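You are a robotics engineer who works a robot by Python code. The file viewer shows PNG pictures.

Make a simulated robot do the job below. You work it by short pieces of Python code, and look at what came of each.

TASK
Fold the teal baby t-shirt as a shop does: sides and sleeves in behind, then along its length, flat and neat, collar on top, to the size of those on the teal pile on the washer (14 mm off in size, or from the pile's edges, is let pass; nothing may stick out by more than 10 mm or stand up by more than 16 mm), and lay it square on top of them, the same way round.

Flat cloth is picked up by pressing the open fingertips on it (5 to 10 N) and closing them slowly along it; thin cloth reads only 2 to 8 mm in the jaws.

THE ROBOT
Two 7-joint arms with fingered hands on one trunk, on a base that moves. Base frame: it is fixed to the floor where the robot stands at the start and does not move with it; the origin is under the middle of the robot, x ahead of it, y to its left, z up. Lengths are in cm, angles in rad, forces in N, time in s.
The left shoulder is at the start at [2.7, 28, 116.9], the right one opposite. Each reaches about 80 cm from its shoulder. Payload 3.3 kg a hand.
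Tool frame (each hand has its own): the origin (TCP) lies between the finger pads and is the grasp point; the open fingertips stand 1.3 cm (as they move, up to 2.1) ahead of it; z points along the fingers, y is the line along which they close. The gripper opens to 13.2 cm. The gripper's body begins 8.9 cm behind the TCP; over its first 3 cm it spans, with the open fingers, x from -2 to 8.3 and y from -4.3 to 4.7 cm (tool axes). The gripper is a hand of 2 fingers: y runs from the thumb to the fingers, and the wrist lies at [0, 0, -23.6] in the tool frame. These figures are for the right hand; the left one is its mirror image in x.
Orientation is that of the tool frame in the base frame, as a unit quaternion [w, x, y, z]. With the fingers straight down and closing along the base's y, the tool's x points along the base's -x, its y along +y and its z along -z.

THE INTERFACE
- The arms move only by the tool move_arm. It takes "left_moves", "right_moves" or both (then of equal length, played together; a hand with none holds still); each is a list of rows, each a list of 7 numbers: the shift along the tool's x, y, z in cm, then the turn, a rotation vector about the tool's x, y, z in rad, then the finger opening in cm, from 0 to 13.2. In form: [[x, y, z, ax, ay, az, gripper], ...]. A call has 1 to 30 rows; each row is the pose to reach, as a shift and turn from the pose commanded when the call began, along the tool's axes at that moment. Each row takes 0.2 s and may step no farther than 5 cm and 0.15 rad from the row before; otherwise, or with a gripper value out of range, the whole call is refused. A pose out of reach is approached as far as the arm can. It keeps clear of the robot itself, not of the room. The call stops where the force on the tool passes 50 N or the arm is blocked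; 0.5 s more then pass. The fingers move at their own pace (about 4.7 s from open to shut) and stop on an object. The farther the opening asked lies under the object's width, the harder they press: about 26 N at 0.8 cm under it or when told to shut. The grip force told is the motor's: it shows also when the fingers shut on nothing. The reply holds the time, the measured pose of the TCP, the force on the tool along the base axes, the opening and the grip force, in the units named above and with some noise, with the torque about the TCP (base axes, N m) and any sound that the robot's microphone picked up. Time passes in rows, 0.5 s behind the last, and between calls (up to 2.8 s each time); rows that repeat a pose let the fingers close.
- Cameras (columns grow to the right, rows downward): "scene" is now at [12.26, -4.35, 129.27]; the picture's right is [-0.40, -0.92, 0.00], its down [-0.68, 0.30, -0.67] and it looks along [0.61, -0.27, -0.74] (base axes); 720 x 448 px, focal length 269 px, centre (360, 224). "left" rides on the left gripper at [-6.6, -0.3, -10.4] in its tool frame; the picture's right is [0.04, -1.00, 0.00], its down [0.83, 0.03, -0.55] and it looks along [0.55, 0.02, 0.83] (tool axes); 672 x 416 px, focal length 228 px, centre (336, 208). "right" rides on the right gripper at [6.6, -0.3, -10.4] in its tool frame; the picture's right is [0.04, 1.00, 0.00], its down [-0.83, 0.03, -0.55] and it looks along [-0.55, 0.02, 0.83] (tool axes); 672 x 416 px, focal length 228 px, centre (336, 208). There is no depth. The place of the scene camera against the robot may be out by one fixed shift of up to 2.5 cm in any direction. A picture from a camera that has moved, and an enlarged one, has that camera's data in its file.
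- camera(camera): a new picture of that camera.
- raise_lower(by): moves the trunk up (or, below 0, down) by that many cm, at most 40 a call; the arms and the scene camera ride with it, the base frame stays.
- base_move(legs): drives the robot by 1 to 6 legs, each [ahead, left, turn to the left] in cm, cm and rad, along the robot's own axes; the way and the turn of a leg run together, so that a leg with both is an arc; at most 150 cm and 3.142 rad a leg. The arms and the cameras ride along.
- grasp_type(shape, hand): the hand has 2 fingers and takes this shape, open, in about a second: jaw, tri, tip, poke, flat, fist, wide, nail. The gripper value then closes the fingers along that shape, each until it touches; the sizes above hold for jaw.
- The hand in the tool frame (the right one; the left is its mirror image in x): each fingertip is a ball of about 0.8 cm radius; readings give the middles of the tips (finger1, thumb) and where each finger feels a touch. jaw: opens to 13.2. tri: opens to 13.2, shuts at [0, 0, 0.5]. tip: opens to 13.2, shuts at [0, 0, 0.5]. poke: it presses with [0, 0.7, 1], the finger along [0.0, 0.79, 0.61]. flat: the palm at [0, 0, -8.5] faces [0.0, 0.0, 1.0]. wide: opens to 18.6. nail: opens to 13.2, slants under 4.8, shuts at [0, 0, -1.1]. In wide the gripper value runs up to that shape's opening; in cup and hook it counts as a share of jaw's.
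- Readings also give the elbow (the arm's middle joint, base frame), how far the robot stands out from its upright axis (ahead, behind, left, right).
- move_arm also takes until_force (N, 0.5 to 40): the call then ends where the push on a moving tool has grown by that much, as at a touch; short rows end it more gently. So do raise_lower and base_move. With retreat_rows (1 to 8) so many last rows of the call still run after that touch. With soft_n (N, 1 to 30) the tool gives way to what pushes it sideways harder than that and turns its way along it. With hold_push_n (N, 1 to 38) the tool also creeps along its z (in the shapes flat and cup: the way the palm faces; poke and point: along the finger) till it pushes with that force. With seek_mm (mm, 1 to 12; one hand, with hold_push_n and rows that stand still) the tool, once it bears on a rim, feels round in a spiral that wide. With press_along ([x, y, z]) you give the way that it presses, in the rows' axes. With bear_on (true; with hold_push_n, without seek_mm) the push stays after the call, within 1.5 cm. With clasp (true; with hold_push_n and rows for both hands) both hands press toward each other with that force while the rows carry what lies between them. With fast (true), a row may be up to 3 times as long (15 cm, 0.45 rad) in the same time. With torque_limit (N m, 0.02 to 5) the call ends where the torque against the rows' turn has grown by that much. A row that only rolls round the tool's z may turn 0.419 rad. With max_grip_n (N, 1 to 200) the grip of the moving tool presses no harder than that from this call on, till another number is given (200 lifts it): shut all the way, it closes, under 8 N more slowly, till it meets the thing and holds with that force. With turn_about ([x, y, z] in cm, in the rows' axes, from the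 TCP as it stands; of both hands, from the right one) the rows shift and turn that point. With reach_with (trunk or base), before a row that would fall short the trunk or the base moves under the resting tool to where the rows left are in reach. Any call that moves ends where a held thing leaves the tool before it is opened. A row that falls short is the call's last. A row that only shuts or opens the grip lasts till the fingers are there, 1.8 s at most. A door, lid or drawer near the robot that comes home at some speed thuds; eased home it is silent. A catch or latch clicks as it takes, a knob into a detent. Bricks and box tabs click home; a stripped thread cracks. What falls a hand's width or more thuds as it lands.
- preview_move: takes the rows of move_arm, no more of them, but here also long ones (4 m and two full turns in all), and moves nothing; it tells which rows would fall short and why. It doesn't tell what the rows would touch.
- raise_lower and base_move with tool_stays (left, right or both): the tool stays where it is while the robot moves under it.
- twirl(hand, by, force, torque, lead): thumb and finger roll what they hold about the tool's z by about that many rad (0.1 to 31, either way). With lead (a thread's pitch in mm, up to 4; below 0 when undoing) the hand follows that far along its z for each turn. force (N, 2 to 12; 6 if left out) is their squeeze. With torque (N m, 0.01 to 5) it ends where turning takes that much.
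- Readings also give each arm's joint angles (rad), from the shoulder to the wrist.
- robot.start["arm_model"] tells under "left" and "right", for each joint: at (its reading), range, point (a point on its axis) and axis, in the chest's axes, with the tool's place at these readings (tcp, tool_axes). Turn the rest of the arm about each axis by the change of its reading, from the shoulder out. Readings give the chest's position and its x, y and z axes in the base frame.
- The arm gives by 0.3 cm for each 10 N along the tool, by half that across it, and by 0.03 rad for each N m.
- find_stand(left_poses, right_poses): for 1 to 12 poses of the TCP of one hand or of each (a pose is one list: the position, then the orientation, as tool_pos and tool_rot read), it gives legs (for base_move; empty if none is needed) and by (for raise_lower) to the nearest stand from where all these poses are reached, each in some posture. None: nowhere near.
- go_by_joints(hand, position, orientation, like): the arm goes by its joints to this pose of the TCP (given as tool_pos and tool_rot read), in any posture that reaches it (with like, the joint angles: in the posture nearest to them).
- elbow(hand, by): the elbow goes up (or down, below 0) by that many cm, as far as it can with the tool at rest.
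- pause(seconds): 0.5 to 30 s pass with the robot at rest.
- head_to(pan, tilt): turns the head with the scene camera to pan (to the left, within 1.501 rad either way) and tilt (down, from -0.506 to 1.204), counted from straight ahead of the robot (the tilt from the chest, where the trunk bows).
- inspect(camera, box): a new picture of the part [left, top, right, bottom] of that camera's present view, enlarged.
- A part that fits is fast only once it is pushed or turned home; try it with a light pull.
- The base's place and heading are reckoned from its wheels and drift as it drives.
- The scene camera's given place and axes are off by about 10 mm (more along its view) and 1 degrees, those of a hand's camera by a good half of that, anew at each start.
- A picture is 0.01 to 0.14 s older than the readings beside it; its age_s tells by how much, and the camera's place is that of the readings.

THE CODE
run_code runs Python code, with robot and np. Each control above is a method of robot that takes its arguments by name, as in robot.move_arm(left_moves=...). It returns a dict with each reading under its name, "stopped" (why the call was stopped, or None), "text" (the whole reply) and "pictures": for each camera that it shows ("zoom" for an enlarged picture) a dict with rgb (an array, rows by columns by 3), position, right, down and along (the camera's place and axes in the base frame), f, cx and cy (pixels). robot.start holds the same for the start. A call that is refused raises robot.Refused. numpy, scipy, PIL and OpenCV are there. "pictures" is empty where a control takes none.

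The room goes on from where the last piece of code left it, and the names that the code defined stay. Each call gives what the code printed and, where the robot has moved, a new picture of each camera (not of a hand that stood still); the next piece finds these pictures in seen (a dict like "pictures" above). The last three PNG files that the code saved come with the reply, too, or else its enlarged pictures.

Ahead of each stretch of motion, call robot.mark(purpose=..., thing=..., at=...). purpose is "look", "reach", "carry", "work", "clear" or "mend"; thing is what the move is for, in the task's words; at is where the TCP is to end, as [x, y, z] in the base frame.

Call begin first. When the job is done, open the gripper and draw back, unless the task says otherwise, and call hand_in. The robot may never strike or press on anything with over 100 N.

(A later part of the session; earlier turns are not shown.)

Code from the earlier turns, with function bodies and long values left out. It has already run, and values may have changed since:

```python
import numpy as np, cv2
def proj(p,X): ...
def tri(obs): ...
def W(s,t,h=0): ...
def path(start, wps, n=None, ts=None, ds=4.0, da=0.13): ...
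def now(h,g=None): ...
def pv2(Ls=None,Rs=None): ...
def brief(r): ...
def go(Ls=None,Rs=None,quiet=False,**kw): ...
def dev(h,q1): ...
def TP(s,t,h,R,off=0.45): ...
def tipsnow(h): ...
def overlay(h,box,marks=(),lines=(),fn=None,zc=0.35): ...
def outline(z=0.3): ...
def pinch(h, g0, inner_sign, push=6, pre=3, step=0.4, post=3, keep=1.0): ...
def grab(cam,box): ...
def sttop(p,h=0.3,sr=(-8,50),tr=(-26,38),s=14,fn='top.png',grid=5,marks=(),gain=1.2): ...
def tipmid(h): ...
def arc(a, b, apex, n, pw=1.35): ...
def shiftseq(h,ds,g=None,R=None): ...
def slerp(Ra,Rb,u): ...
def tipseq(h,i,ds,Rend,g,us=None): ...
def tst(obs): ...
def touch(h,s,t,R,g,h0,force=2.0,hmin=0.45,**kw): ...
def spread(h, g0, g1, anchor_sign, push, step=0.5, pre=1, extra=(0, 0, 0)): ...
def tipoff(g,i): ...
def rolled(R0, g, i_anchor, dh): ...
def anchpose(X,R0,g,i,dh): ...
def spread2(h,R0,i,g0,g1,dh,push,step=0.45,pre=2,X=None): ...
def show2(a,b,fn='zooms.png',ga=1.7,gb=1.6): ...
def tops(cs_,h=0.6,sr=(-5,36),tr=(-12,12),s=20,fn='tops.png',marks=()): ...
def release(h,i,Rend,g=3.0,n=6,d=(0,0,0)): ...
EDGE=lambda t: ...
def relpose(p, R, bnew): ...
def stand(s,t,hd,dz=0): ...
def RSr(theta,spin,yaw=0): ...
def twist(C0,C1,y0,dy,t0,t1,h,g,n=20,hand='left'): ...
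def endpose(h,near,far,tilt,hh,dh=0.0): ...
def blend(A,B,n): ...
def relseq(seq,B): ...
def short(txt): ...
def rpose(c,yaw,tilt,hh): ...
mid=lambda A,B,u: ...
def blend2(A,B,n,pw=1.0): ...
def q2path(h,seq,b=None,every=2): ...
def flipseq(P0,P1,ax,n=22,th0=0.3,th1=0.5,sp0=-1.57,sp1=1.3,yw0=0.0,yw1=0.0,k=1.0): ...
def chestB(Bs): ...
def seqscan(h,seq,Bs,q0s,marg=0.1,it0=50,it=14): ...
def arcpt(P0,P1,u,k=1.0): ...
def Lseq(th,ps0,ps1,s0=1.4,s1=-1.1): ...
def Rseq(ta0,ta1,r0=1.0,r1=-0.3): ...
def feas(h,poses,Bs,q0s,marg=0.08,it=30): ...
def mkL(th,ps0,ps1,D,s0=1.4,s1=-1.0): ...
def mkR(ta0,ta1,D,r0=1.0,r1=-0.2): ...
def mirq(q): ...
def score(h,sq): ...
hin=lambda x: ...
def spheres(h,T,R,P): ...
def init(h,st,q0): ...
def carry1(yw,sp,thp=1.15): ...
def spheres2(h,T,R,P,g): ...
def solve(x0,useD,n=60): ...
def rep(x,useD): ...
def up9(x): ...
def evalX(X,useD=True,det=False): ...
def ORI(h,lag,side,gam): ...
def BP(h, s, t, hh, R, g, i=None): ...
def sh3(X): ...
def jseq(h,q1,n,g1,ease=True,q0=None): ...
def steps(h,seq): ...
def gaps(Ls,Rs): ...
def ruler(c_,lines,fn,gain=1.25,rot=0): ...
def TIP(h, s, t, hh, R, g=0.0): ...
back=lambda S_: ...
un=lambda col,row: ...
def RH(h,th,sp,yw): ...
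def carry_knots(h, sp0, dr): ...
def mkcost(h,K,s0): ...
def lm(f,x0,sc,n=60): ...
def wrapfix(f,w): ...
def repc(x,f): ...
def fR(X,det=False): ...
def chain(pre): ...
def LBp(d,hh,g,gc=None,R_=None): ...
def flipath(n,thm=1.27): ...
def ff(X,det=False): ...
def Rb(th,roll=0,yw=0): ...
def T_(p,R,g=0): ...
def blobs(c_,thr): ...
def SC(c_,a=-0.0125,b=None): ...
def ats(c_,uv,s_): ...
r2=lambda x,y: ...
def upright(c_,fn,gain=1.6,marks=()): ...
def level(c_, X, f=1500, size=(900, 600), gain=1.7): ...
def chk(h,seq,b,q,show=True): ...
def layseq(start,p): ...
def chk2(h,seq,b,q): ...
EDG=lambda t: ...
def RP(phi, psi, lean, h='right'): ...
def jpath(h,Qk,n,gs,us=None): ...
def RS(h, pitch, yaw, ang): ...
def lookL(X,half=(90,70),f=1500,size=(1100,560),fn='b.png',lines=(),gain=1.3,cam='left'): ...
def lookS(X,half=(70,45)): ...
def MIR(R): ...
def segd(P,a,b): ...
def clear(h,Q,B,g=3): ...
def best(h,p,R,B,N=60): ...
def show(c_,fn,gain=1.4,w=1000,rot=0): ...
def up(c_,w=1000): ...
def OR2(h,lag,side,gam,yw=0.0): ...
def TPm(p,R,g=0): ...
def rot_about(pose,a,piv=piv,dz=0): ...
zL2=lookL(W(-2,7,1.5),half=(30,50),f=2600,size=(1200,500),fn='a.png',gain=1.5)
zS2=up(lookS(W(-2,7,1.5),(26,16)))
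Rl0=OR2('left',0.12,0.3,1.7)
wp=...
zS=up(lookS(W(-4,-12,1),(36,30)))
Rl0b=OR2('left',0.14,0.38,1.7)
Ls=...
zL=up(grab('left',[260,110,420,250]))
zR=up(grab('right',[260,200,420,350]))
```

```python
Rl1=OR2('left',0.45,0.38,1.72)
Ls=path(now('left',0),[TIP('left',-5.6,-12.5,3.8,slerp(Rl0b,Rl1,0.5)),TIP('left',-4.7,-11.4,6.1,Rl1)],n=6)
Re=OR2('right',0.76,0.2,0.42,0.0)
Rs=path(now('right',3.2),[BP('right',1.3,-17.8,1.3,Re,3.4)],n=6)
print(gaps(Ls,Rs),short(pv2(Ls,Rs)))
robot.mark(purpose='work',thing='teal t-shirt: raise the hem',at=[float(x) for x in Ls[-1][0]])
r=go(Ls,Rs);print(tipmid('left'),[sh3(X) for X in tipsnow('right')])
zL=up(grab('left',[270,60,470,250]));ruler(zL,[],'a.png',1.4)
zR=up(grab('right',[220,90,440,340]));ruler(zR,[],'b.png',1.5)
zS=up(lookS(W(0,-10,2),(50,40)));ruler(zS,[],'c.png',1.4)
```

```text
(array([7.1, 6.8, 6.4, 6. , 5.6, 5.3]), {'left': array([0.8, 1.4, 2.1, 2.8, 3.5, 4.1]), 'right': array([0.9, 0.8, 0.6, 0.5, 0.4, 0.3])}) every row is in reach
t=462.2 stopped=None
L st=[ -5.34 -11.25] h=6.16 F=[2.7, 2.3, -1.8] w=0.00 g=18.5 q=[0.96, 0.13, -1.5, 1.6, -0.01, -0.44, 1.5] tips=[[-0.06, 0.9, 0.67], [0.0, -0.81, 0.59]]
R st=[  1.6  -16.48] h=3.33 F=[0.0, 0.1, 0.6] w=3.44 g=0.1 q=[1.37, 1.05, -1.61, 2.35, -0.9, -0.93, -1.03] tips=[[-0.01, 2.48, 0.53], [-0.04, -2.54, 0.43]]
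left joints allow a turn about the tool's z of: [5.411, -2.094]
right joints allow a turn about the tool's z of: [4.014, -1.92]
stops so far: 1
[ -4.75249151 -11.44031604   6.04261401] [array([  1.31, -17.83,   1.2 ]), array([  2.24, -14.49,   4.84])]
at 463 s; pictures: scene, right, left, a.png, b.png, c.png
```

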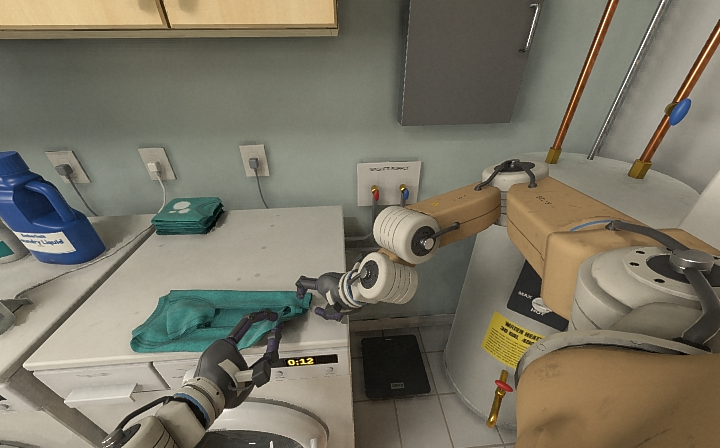

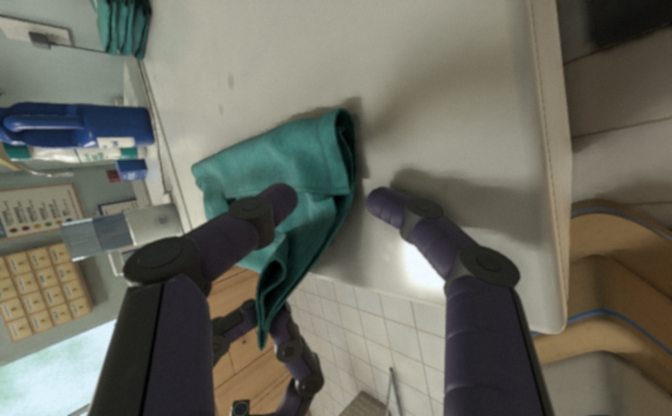

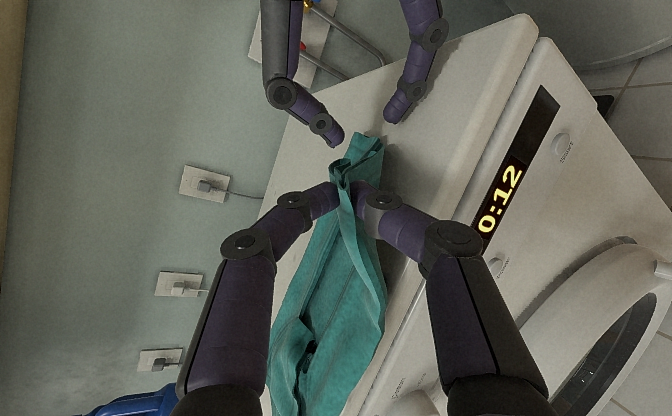

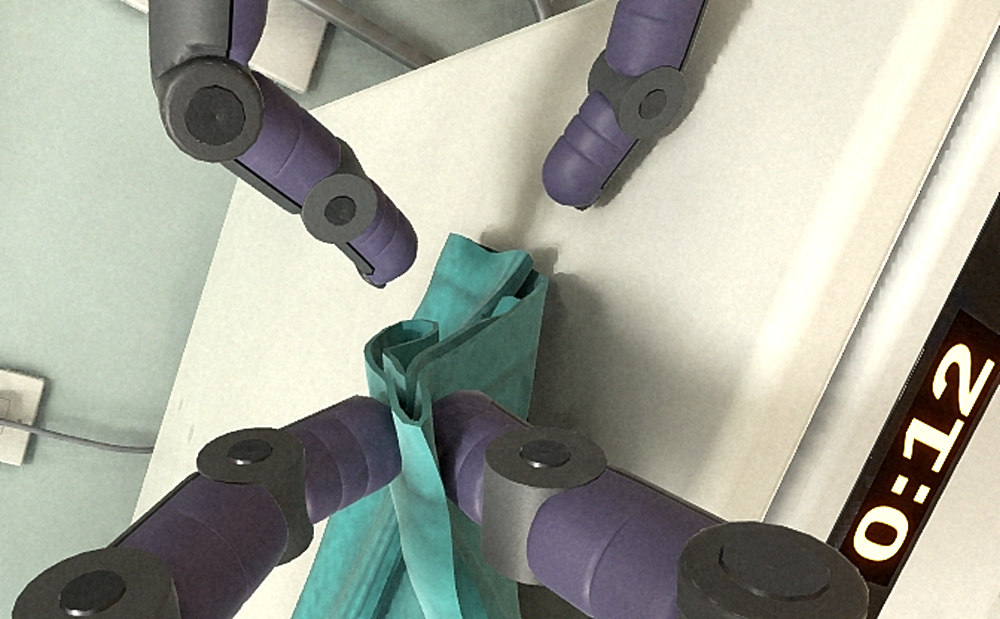

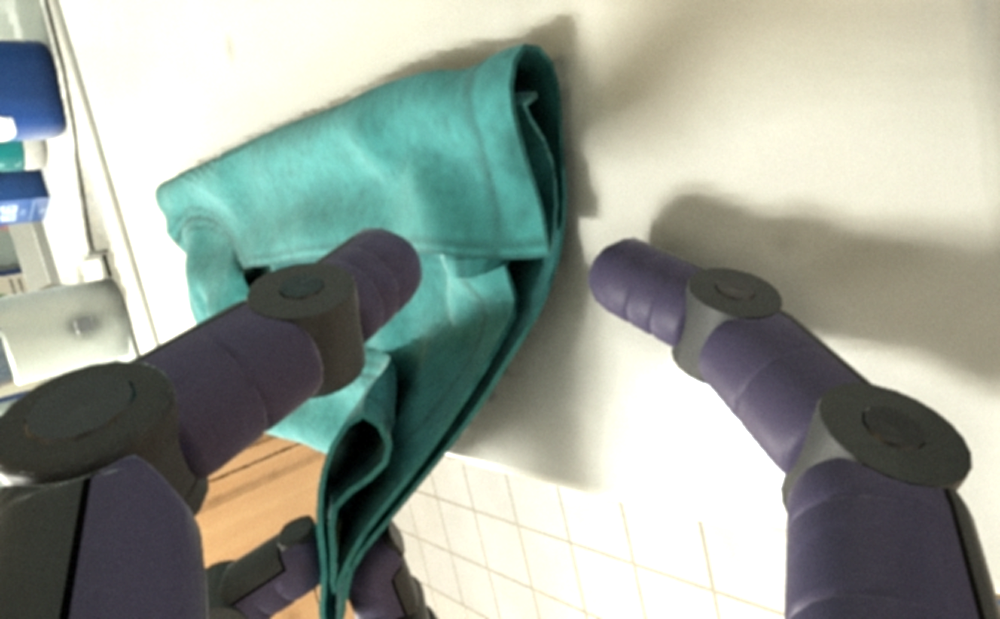

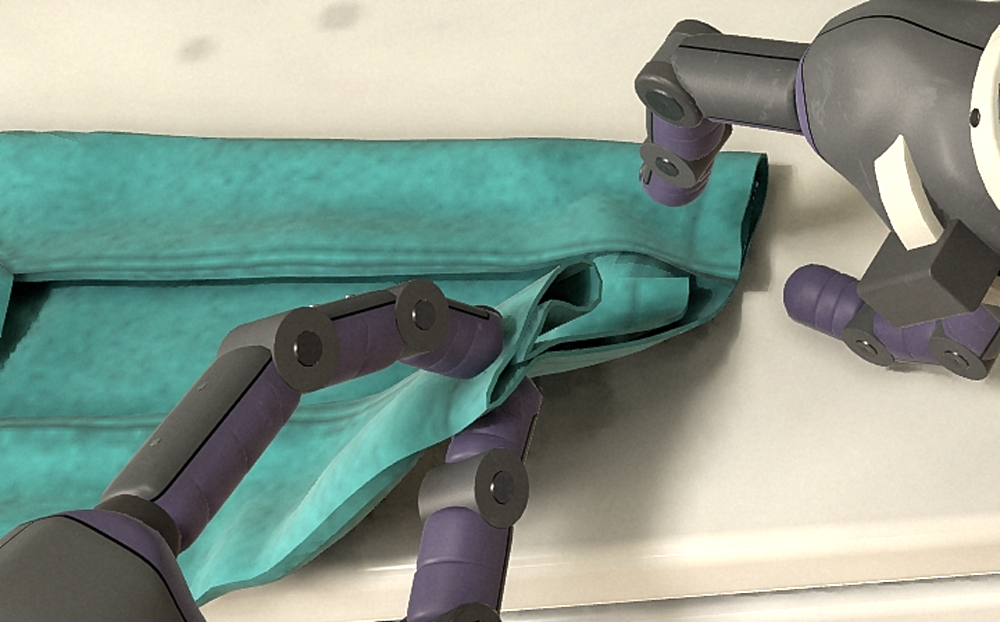

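```python
def dense(P,n=12):
    P=np.array(P,float);return np.vstack([P[i]+(P[i+1]-P[i])*a for i in range(len(P)-1) for a in np.linspace(0,1,n,endpoint=False)])
trL=dense([(548,278),(543,288),(520,305),(480,333),(440,357),(426,375)]);trS=dense([(768,170),(760,230),(742,285),(715,320),(660,342),(600,362),(540,378)])
for uv in [(560,90),(566,150),(565,210),(552,280),(535,322),(500,377),(460,437),(410,500)]:
    o=[tri([(zR,*uv),(zL,*w)]) for w in trL];k=np.argmin([np.max(a[1]) for a in o]);o2=[tri([(zR,*uv),(zS,*w)]) for w in trS];k2=np.argmin([np.max(a[1]) for a in o2]);print(uv,sh3(o[k][0]),o[k][1],sh3(o2[k2][0]),o2[k2][1])
print('far corner',tst([(zR,523,45),(zL,451,234),(zS,761,153)]),'flap',tst([(zR,546,256),(zL,529,253),(zS,738,276)]),'kink',tst([(zR,507,267),(zS,689,278)]))
```

```text
(560, 90) [  5.91 -14.43  -1.63] [0.03 0.03] [  5.55 -15.79  -0.02] [0. 0.]
(566, 150) [  4.22 -14.94  -0.94] [0. 0.] [  4.13 -15.86   0.17] [0. 0.]
(565, 210) [  2.69 -15.25  -0.17] [0. 0.] [  2.72 -15.83   0.5 ] [0. 0.]
(552, 280) [  1.08 -15.37   0.89] [0.02 0.02] [  1.17 -15.82   1.34] [0. 0.]
(535, 322) [  0.17 -15.22   1.53] [0. 0.] [  0.51 -16.32   2.61] [0. 0.]
(500, 377) [ -0.98 -14.69   2.49] [0.01 0.01] [ -0.11 -16.81   4.26] [0. 0.]
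(460, 437) [ -2.18 -14.18   3.61] [0.02 0.02] [ -0.63 -17.25   5.74] [0. 0.]
(410, 500) [ -3.37 -13.47   4.89] [0. 0.] [ -3.68 -12.94   4.6 ] [0. 0.]
far corner (array([  6.5 , -15.79,   1.19]), array([0.1 , 0.1 , 0.09])) flap (array([  1.78, -15.8 ,   1.36]), array([0.03, 0.06, 0.07])) kink (array([  1.58, -14.59,   1.59]), array([0.02, 0.02]))
at 463 s; pictures: none, as the robot has not moved
```

```python
Ra=OR2('right',0.76,0.35,0.4);Rb_=OR2('right',0.74,0.1,0.48)
wp=[(0.1,-17.3,1.15,0.4),(-0.8,-16.3,1.12,0.8),(-1.0,-15.2,1.12,1),(-0.7,-14.4,1.15,1),(0.2,-14.2,1.3,1),(1.2,-14.25,1.55,1.15),(2.2,-14.3,1.9,1.35),(3.2,-14.3,2.25,1.6),(4.1,-14.25,2.6,1.8),(4.7,-14.2,2.85,2)]
Rs=[BP('right',s_,t_,h_,slerp(Re,Ra,a_) if a_<=1 else slerp(Ra,Rb_,a_-1),3.4) for s_,t_,h_,a_ in wp]
Rl2=OR2('left',0.5,0.2,1.75)
Ls=[now('left',0)]*4+path(now('left',0),[TIP('left',-5.8,-11.6,5.4,Rl2)],n=6)
gp=gaps(Ls,Rs);print(gp,steps('right',Rs),short(pv2(Ls,Rs)))
if gp[0].min()>1.0:
    robot.mark(purpose='reach',thing='teal t-shirt: far hem corner',at=[float(x) for x in Rs[-1][0]])
    r=go(Ls,Rs,until_force=4.0);print(tipmid('left'),[sh3(X) for X in tipsnow('right')])
    zL=up(grab('left',[270,60,470,250]));ruler(zL,[],'a.png',1.4)
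    zR=up(grab('right',[220,110,440,340]));ruler(zR,[],'b.png',1.5)
    zS=up(lookS(W(1,-10,3),(50,40)));ruler(zS,[],'c.png',1.4)
```

```text
(array([4.4, 3.3, 2.7, 2.7, 3.7, 4.7, 5.7, 6.2, 6.6, 7. ]), {'left': array([4.1, 4.1, 4.1, 4.1, 3.9, 3.7, 3.6, 3.5, 3.4, 3.3]), 'right': array([0.2, 0.1, 0.1, 0.2, 0.3, 0.6, 0.9, 1.3, 1.6, 1.9])}) (np.float64(1.24), np.float64(0.064)) every row is in reach
t=469.9 stopped=None
L st=[ -6.36 -11.41] h=5.40 F=[2.4, 2.6, -1.4] w=0.00 g=18.0 q=[0.81, 0.13, -1.57, 1.55, 0.31, -0.28, 1.3] tips=[[-0.06, 0.9, 0.67], [0.0, -0.81, 0.59]]
R st=[  4.74 -12.79] h=4.91 F=[0.0, 0.0, 0.4] w=3.46 g=0.0 q=[1.4, 0.98, -1.6, 2.22, -0.83, -0.93, -1.2] tips=[[-0.01, 2.48, 0.53], [-0.04, -2.54, 0.43]]
left joints allow a turn about the tool's z of: [5.061, -2.269]
right joints allow a turn about the tool's z of: [4.363, -1.745]
stops so far: 1
[ -5.75027872 -11.56872513   5.396354  ] [array([  4.72, -14.13,   2.75]), array([  5.17, -10.8 ,   6.49])]
at 471 s; pictures: scene, right, left, a.png, b.png, c.png
```

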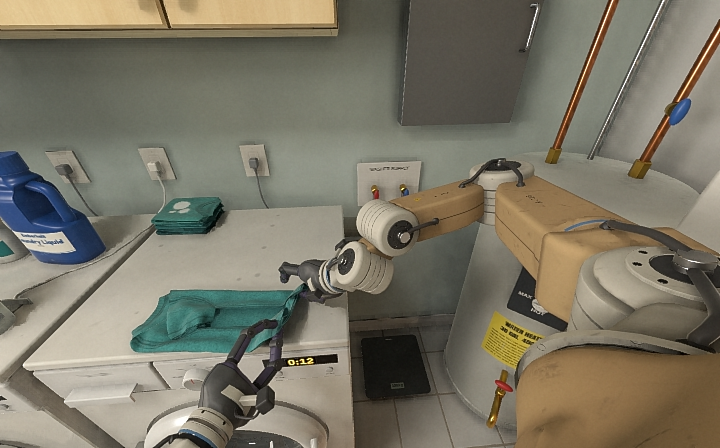

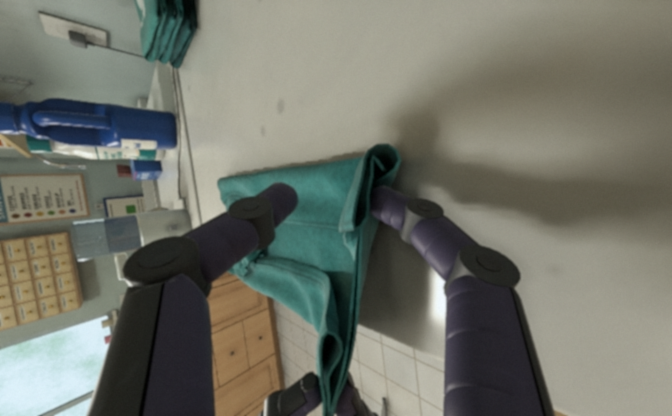

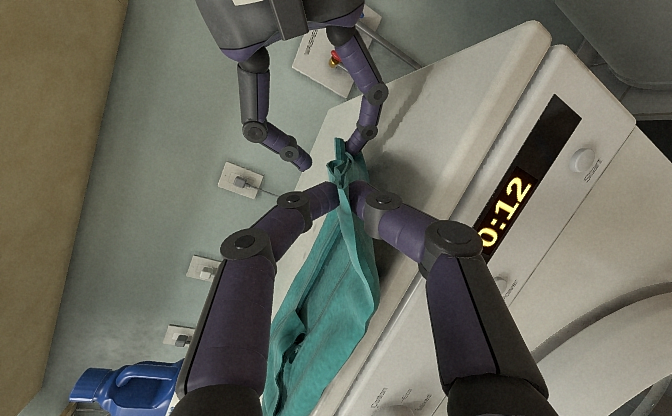

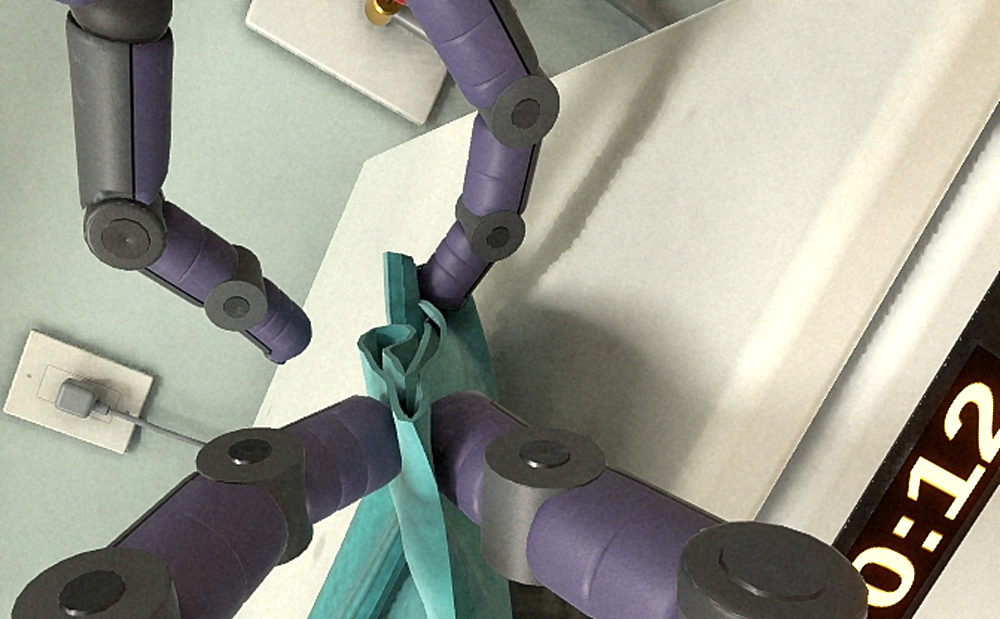

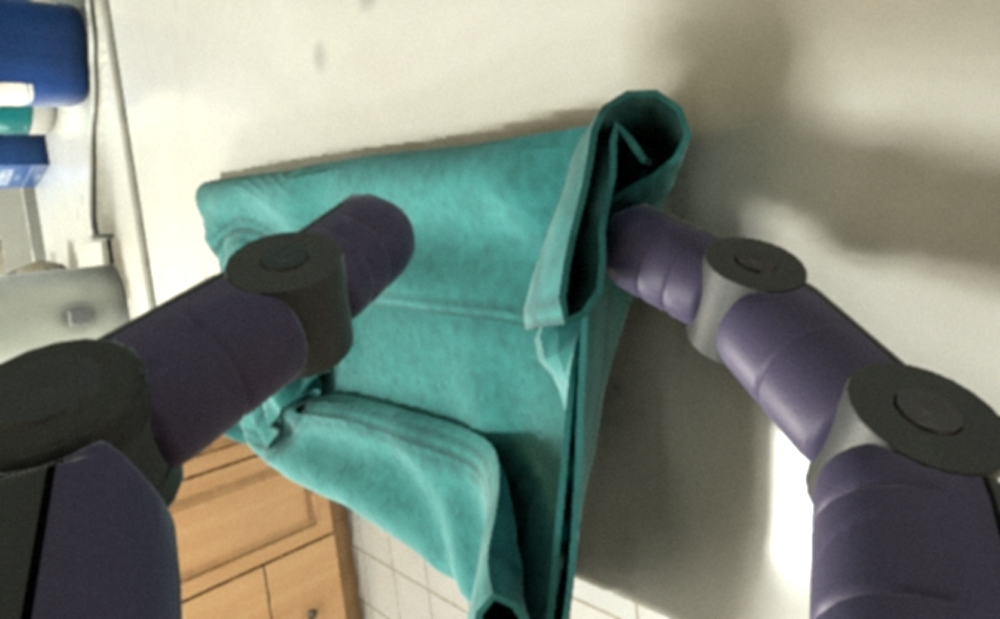

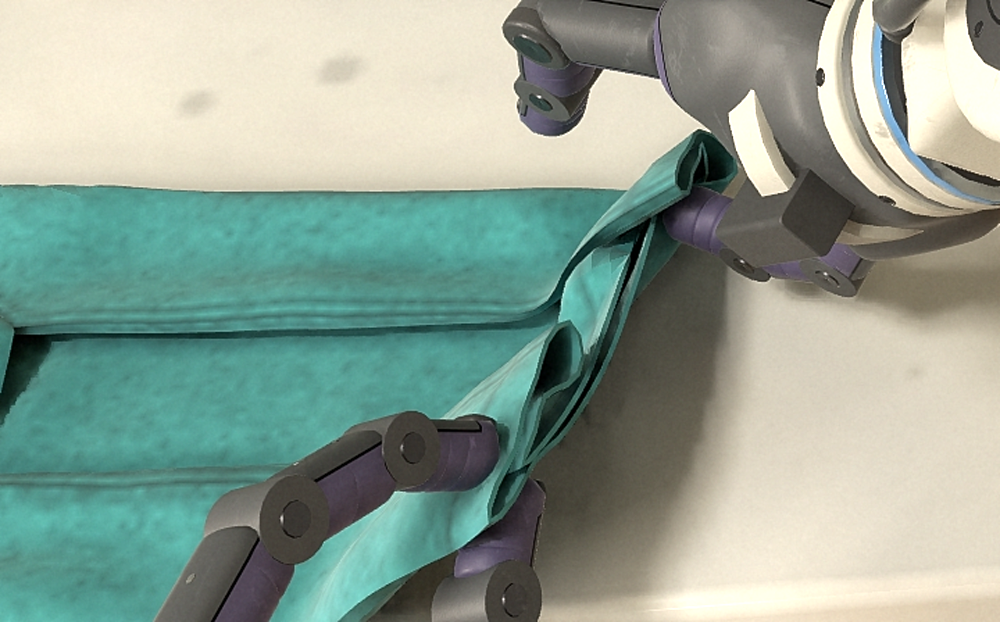

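```python
print('ball',sh3(tipsnow('right')[0]),proj(zR,tipsnow('right')[0]),proj(zS,tipsnow('right')[0]),proj(zL,tipsnow('right')[0]))
print('seam top',tst([(zR,563,323),(zS,680,188)]),tst([(zR,563,323),(zL,386,253)]),'seam bot',tst([(zR,580,318),(zS,690,190)]))
print('fold',tst([(zR,635,92),(zS,700,130)]),tst([(zR,688,135),(zS,737,175)]),'inner fold',tst([(zR,615,125),(zS,702,143)]))
trS=dense([(737,175),(720,190),(690,200),(655,218),(640,270),(620,330),(590,400),(560,440),(530,470)])
for uv in [(670,190),(640,205),(588,325),(583,380),(578,450),(572,540)]:
    o2=[tri([(zR,*uv),(zS,*w)]) for w in trS];k2=np.argmin([np.max(a[1]) for a in o2]);print(uv,sh3(o2[k2][0]),o2[k2][1])
z2=up(grab('right',[335,135,420,250]),900);ruler(z2,[[tipsnow('right')[0]]],'b.png',1.6)
z3=up(lookS(W(4.5,-14,3.5),(12,12)),900);ruler(z3,[[tipsnow('right')[0]]],'c.png',1.6)
z4=up(grab('left',[320,128,380,170]),900);ruler(z4,[[tipsnow('right')[0]]],'a.png',1.5)
```

```text
ball [  4.72 -14.13   2.75] [636.15256598 240.80702001] [688.79920582 214.46007622] [447.61824779 285.55446651]
seam top (array([  3.55, -14.36,   5.14]), array([0.08, 0.08])) (array([  3.56, -14.2 ,   5.13]), array([0.04, 0.04])) seam bot (array([  3.62, -14.6 ,   4.97]), array([0.08, 0.08]))
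fold (array([  7.62, -14.11,   2.9 ]), array([0.24, 0.24])) (array([  6.64, -15.1 ,   2.3 ]), array([0.01, 0.01])) inner fold (array([  6.92, -14.17,   3.29]), array([0.01, 0.01]))
(670, 190) [  5.66 -15.11   3.02] [0. 0.]
(640, 205) [  5.41 -14.23   2.7 ] [0.01 0.01]
(588, 325) [  3.39 -14.24   4.47] [0. 0.]
(583, 380) [  2.77 -14.94   5.47] [0.01 0.01]
(578, 450) [  2.07 -15.52   6.36] [0. 0.]
(572, 540) [  1.42 -16.22   7.34] [0. 0.]
at 474 s; pictures: b.png, c.png, a.png
```

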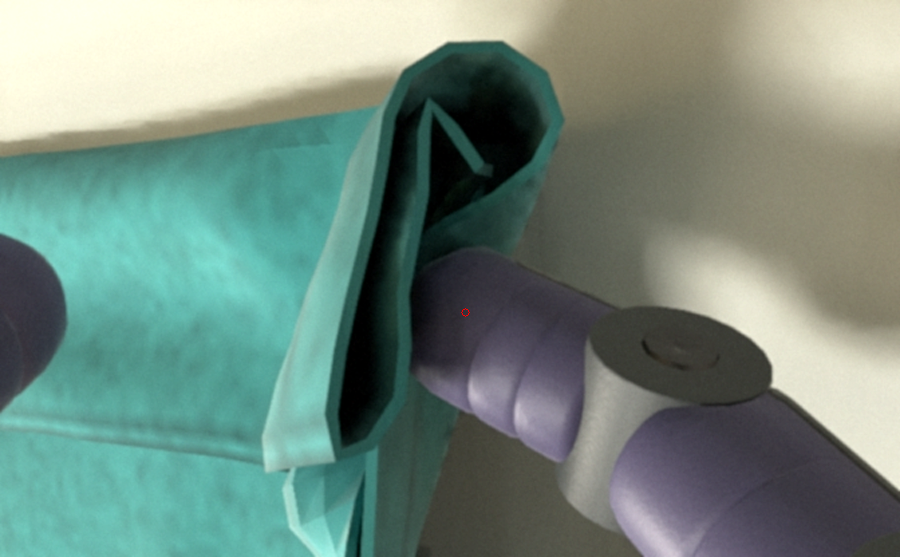

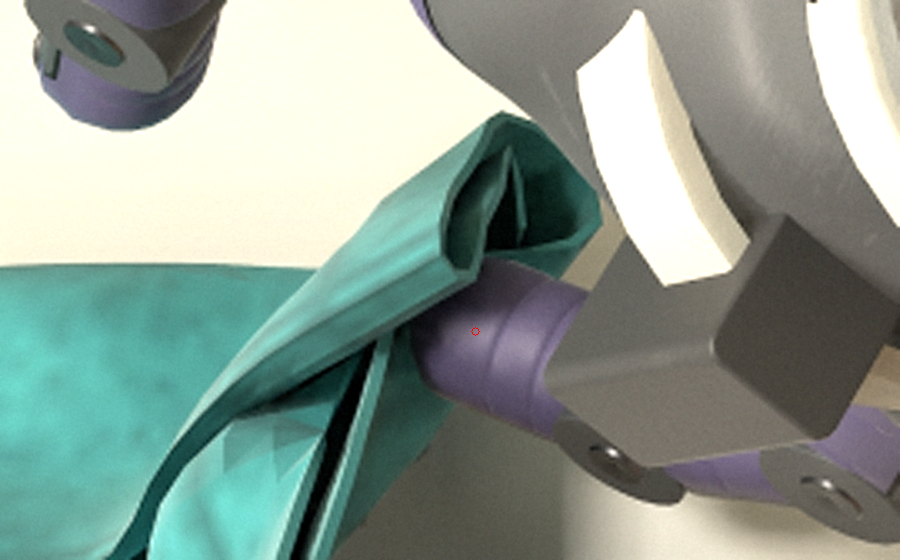

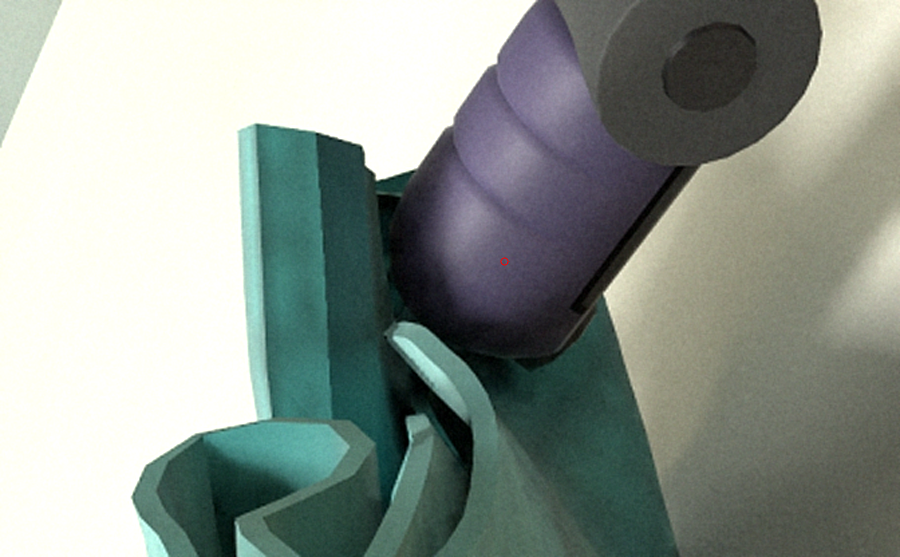

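```python
wp=[(4.1,-14.3,2.35,1.85),(3.1,-14.4,1.85,1.6),(2.0,-14.4,1.45,1.35),(0.9,-14.3,1.2,1.15),(-0.2,-14.0,1.12,1),(-0.6,-13.2,1.12,1)]
Rs=[BP('right',s_,t_,h_,slerp(Ra,Rb_,a_-1),3.4) for s_,t_,h_,a_ in wp]
Ls=path(now('left',0),[TIP('left',-4.9,-11.5,6.3,Rl1)],n=4)
gp=gaps(Ls+[Ls[-1]]*2,Rs);print(gp[0],steps('right',Rs),short(pv2(None,Rs)))
if gp[0].min()>1.0:
    robot.mark(purpose='mend',thing='teal t-shirt: far hem corner',at=[float(x) for x in Rs[-1][0]])
    r=go(Ls,Rs);print(tipmid('left'),[sh3(X) for X in tipsnow('right')])
    zL=up(grab('left',[290,90,470,240]));ruler(zL,[],'a.png',1.4)
    zR=up(grab('right',[240,40,460,300]));ruler(zR,[],'b.png',1.5)
    zS=up(lookS(W(1,-11,3),(40,32)));ruler(zS,[],'c.png',1.4)
```

```text
[6.4 5.9 5.1 4.1 3.2 2.7] (np.float64(1.05), np.float64(0.064)) every row is in reach
t=479.0 stopped=None
L st=[ -5.5 -11.3] h=6.47 F=[2.1, 2.7, -1.6] w=0.00 g=18.0 q=[0.97, 0.13, -1.51, 1.62, 0.0, -0.46, 1.51] tips=[[-0.06, 0.9, 0.67], [0.0, -0.81, 0.59]]
R st=[  0.03 -11.88] h=3.20 F=[0.0, -0.2, 0.7] w=3.46 g=0.1 q=[1.46, 0.79, -1.6, 2.22, -1.19, -0.87, -0.58] tips=[[-0.01, 2.48, 0.53], [-0.04, -2.54, 0.43]]
left joints allow a turn about the tool's z of: [5.411, -2.094]
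right joints allow a turn about the tool's z of: [3.665, -2.443]
stops so far: 1
[ -4.90581894 -11.48393497   6.3533451 ] [array([ -0.62, -13.18,   1.12]), array([ 1.03, -9.98,  4.62])]
at 480 s; pictures: scene, right, left, a.png, b.png, c.png
```

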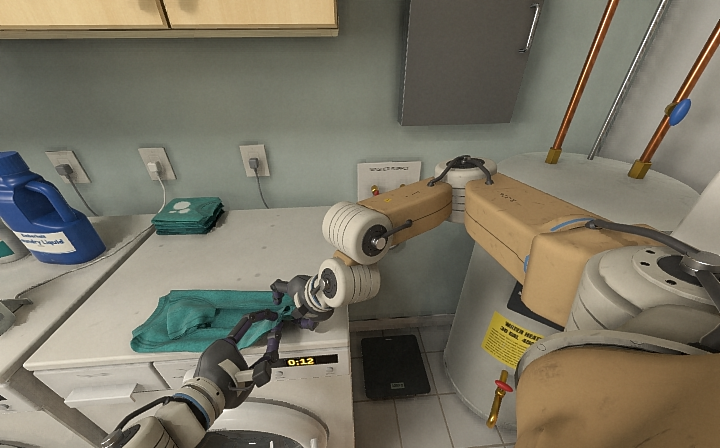

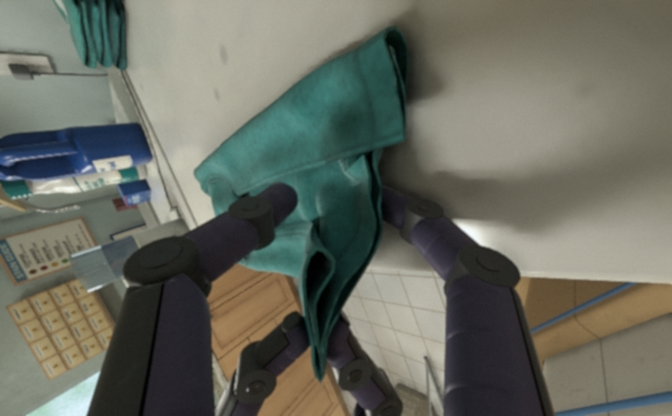

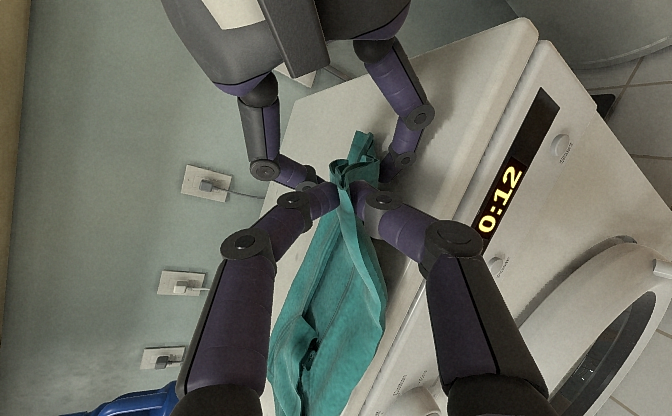

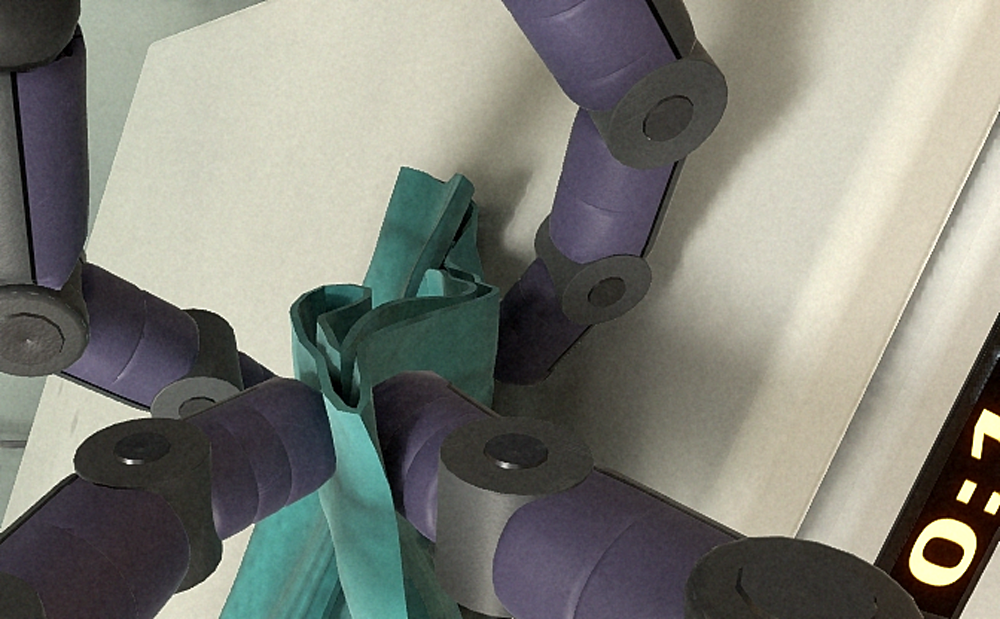

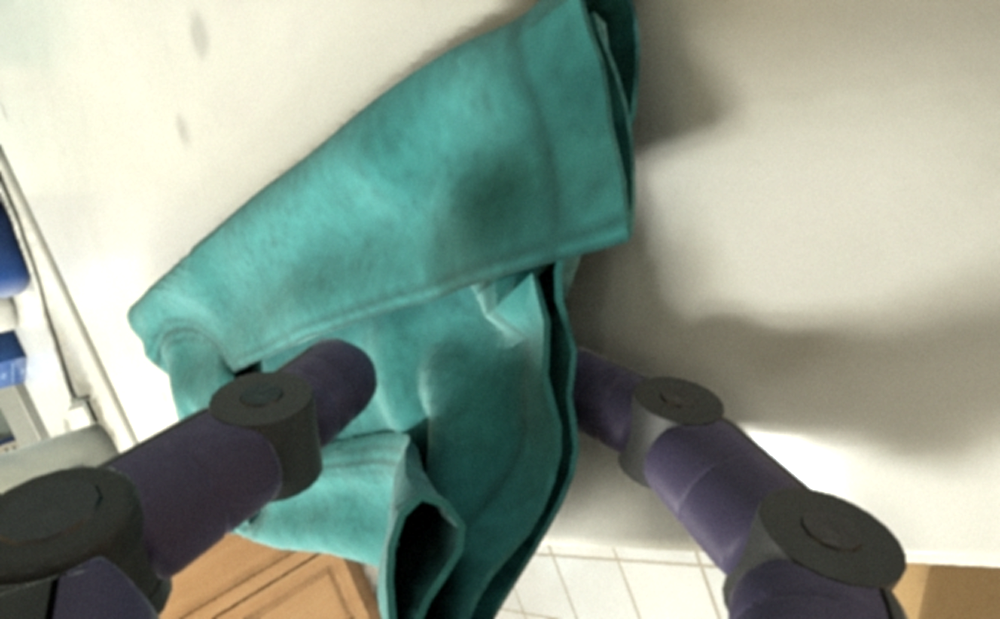

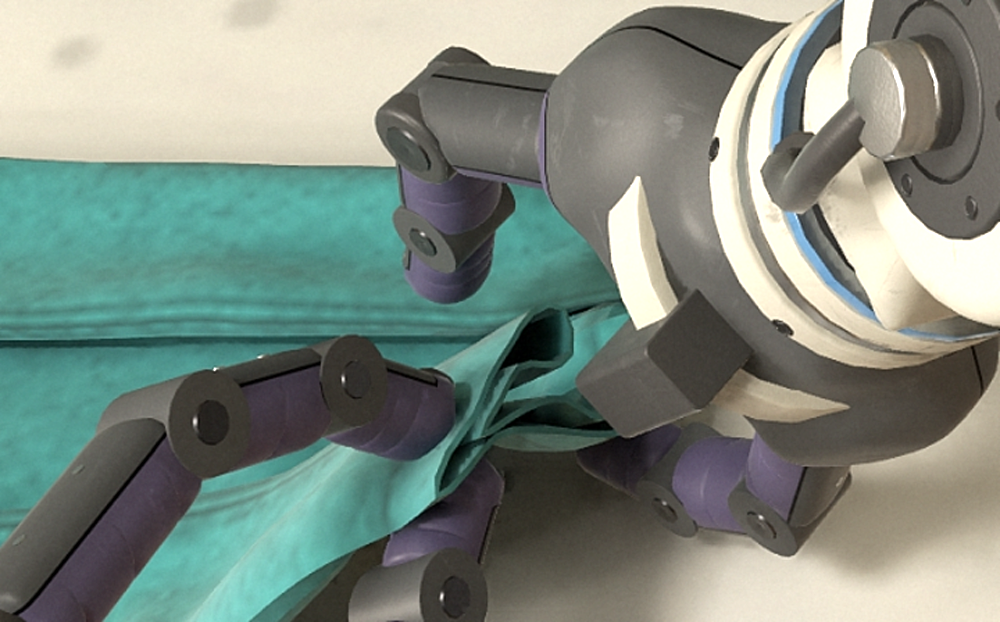

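```python
wp=[(-0.2,-13.0,1.15,1.05),(0.7,-13.0,1.2,1.15),(1.7,-13.05,1.25,1.3),(2.7,-13.15,1.35,1.5),(3.6,-13.25,1.45,1.7),(4.3,-13.3,1.6,1.9),(4.7,-13.35,1.7,2)]
Rs=[BP('right',s_,t_,h_,slerp(Ra,Rb_,a_-1),3.4) for s_,t_,h_,a_ in wp]
Rl2=OR2('left',0.42,0.27,1.72)
Ls=[now('left',0)]*2+path(now('left',0),[TIP('left',-5.8,-12.1,4.9,Rl2)],n=5)
gp=gaps(Ls,Rs);print(gp[0],steps('right',Rs),short(pv2(Ls,Rs)))
if gp[0].min()>1.0:
    robot.mark(purpose='reach',thing='teal t-shirt: far hem corner',at=[float(x) for x in Rs[-1][0]])
    r=go(Ls,Rs);print(tipmid('left'),[sh3(X) for X in tipsnow('right')])
    zL=up(grab('left',[315,120,400,180]));ruler(zL,[[tipsnow('right')[0]]],'a.png',1.4)
    zR=up(grab('right',[300,115,440,290]));ruler(zR,[[tipsnow('right')[0]]],'b.png',1.6)
    zS=up(lookS(W(2,-13,3),(24,22)));ruler(zS,[[tipsnow('right')[0]]],'c.png',1.5)
```

```text
[3.  3.6 3.9 4.3 4.8 5.2 5.5] (np.float64(0.91), np.float64(0.051)) every row is in reach
t=484.6 stopped=None
L st=[ -6.46 -11.94] h=4.95 F=[2.2, 2.3, -1.9] w=0.00 g=18.5 q=[0.87, 0.13, -1.59, 1.6, 0.24, -0.42, 1.3] tips=[[-0.06, 0.9, 0.67], [0.0, -0.81, 0.59]]
R st=[  4.77 -12.06] h=3.80 F=[-0.1, 0.0, 0.8] w=3.46 g=0.0 q=[1.35, 0.97, -1.61, 2.18, -0.73, -0.95, -1.28] tips=[[-0.01, 2.48, 0.53], [-0.04, -2.54, 0.43]]
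left joints allow a turn about the tool's z of: [5.061, -2.269]
right joints allow a turn about the tool's z of: [4.538, -1.745]
stops so far: 1
[ -5.84869403 -12.10013203   4.88564095] [array([  4.76, -13.39,   1.64]), array([  5.2 , -10.08,   5.39])]
at 485 s; pictures: scene, right, left, a.png, b.png, c.png
```

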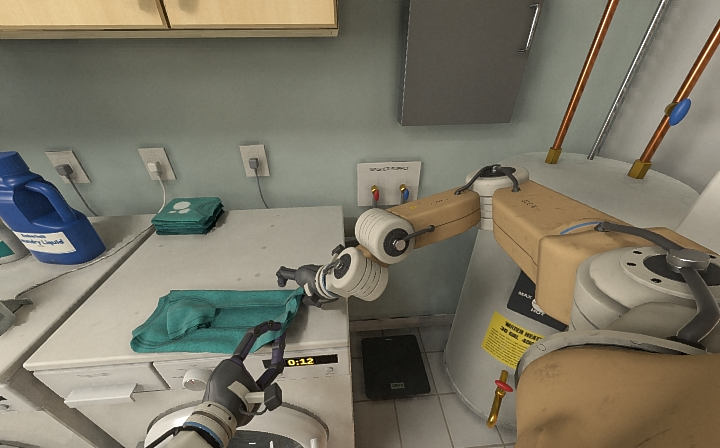

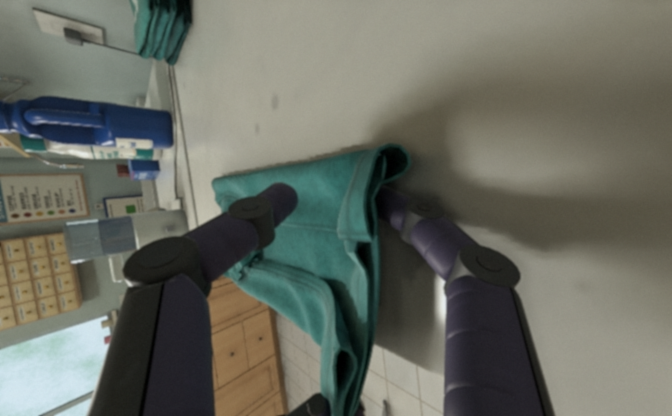

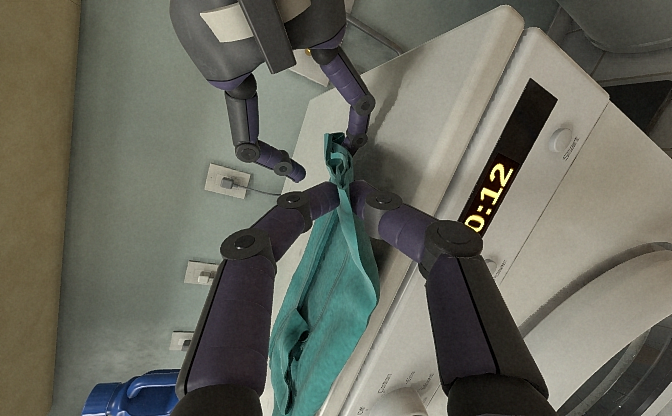

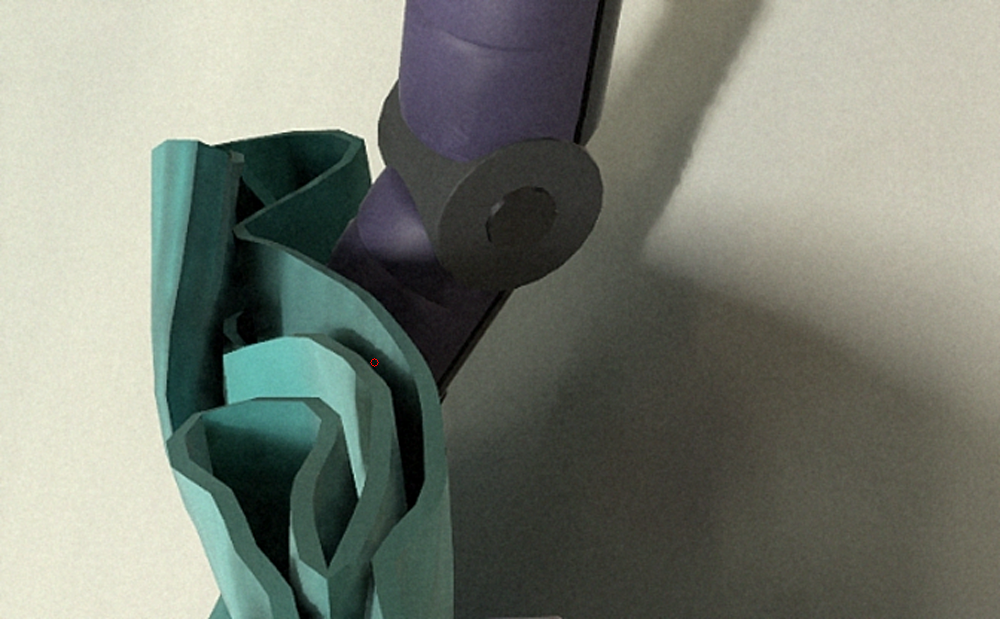

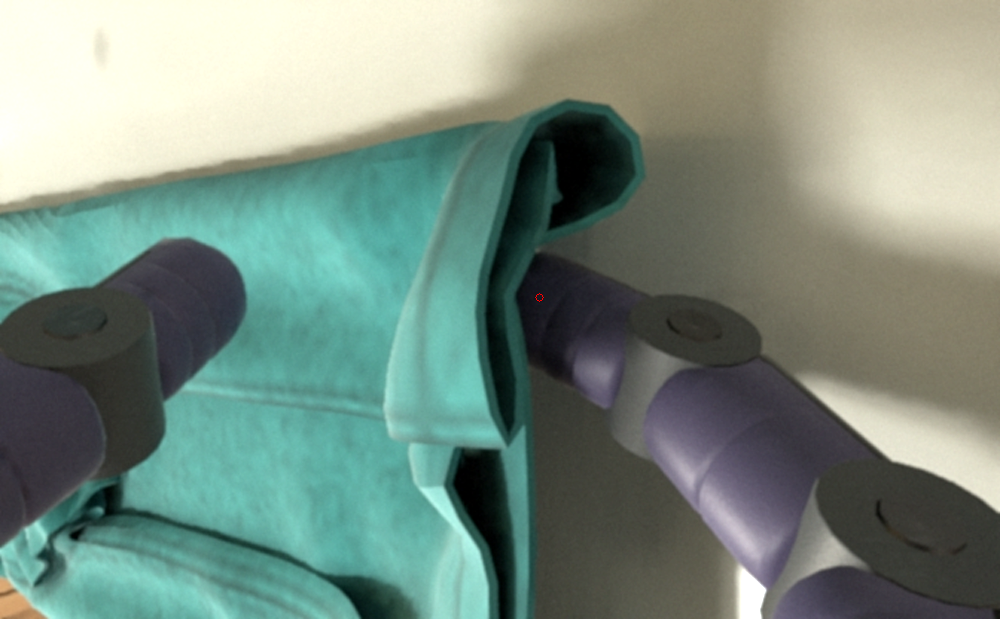

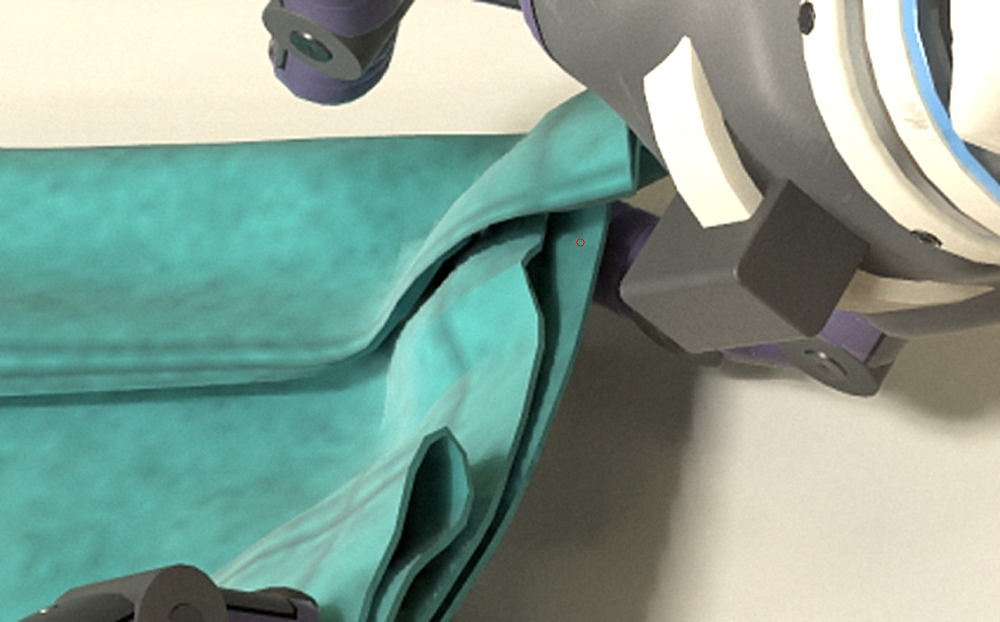

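```python
Rs=[]
for (s_,t_,h_),ge,gc in zip([(4.8,-13.35,1.7),(4.85,-13.3,1.75),(4.85,-13.3,1.8),(4.85,-13.25,1.85),(4.85,-13.2,1.9),(4.85,-13.2,1.95),(4.85,-13.2,2.0),(4.85,-13.2,2.0),(4.85,-13.2,2.0),(4.85,-13.2,2.0)],[3.1,2.6,2.1,1.6,1.2,0.8,0.5,0.25,0.2,0.2],[2.9,2.4,1.9,1.5,1.25,0,0,0,0,0]):
    p,R,_=BP('right',s_,t_,h_,Rb_,ge);Rs.append((p,R,gc))
robot.mark(purpose='work',thing='teal t-shirt: pinch the far hem corner',at=[float(x) for x in Rs[-1][0]])
r=go(None,Rs,max_grip_n=18);print([sh3(X) for X in tipsnow('right')],np.linalg.norm(np.subtract(*tipsnow('right'))),tipmid('left'),tipmid('right'))
zL=up(grab('left',[305,115,400,180]));ruler(zL,[],'a.png',1.4)
zR=up(grab('right',[270,110,420,290]));ruler(zR,[],'b.png',1.6)
zS=up(lookS(W(0,1,2),(105,60)),1100);ruler(zS,[],'c.png',1.4)
```

```text
t=487.2 stopped=None
L st=[ -6.44 -11.89] h=4.93 F=[2.2, 2.3, -1.8] w=0.00 g=18.2 q=[0.86, 0.13, -1.59, 1.6, 0.24, -0.42, 1.3] tips=[[-0.06, 0.9, 0.67], [0.0, -0.81, 0.59]]
R st=[  4.66 -12.89] h=2.89 F=[-0.1, 0.1, 0.8] w=0.00 g=17.9 q=[1.31, 1.0, -1.62, 2.19, -0.64, -0.96, -1.37] tips=[[0.07, 0.88, 0.77], [-0.01, -0.75, 0.53]]
right joints allow a turn about the tool's z of: [4.538, -1.745]
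stops so far: 1
[array([  4.99, -13.03,   1.77]), array([  4.97, -12.05,   3.1 ])] 1.6495150802584413 [ -5.83425604 -12.05048291   4.8661239 ] [  4.98166497 -12.53804579   2.43848431]
at 487 s; pictures: scene, right, a.png, b.png, c.png
```

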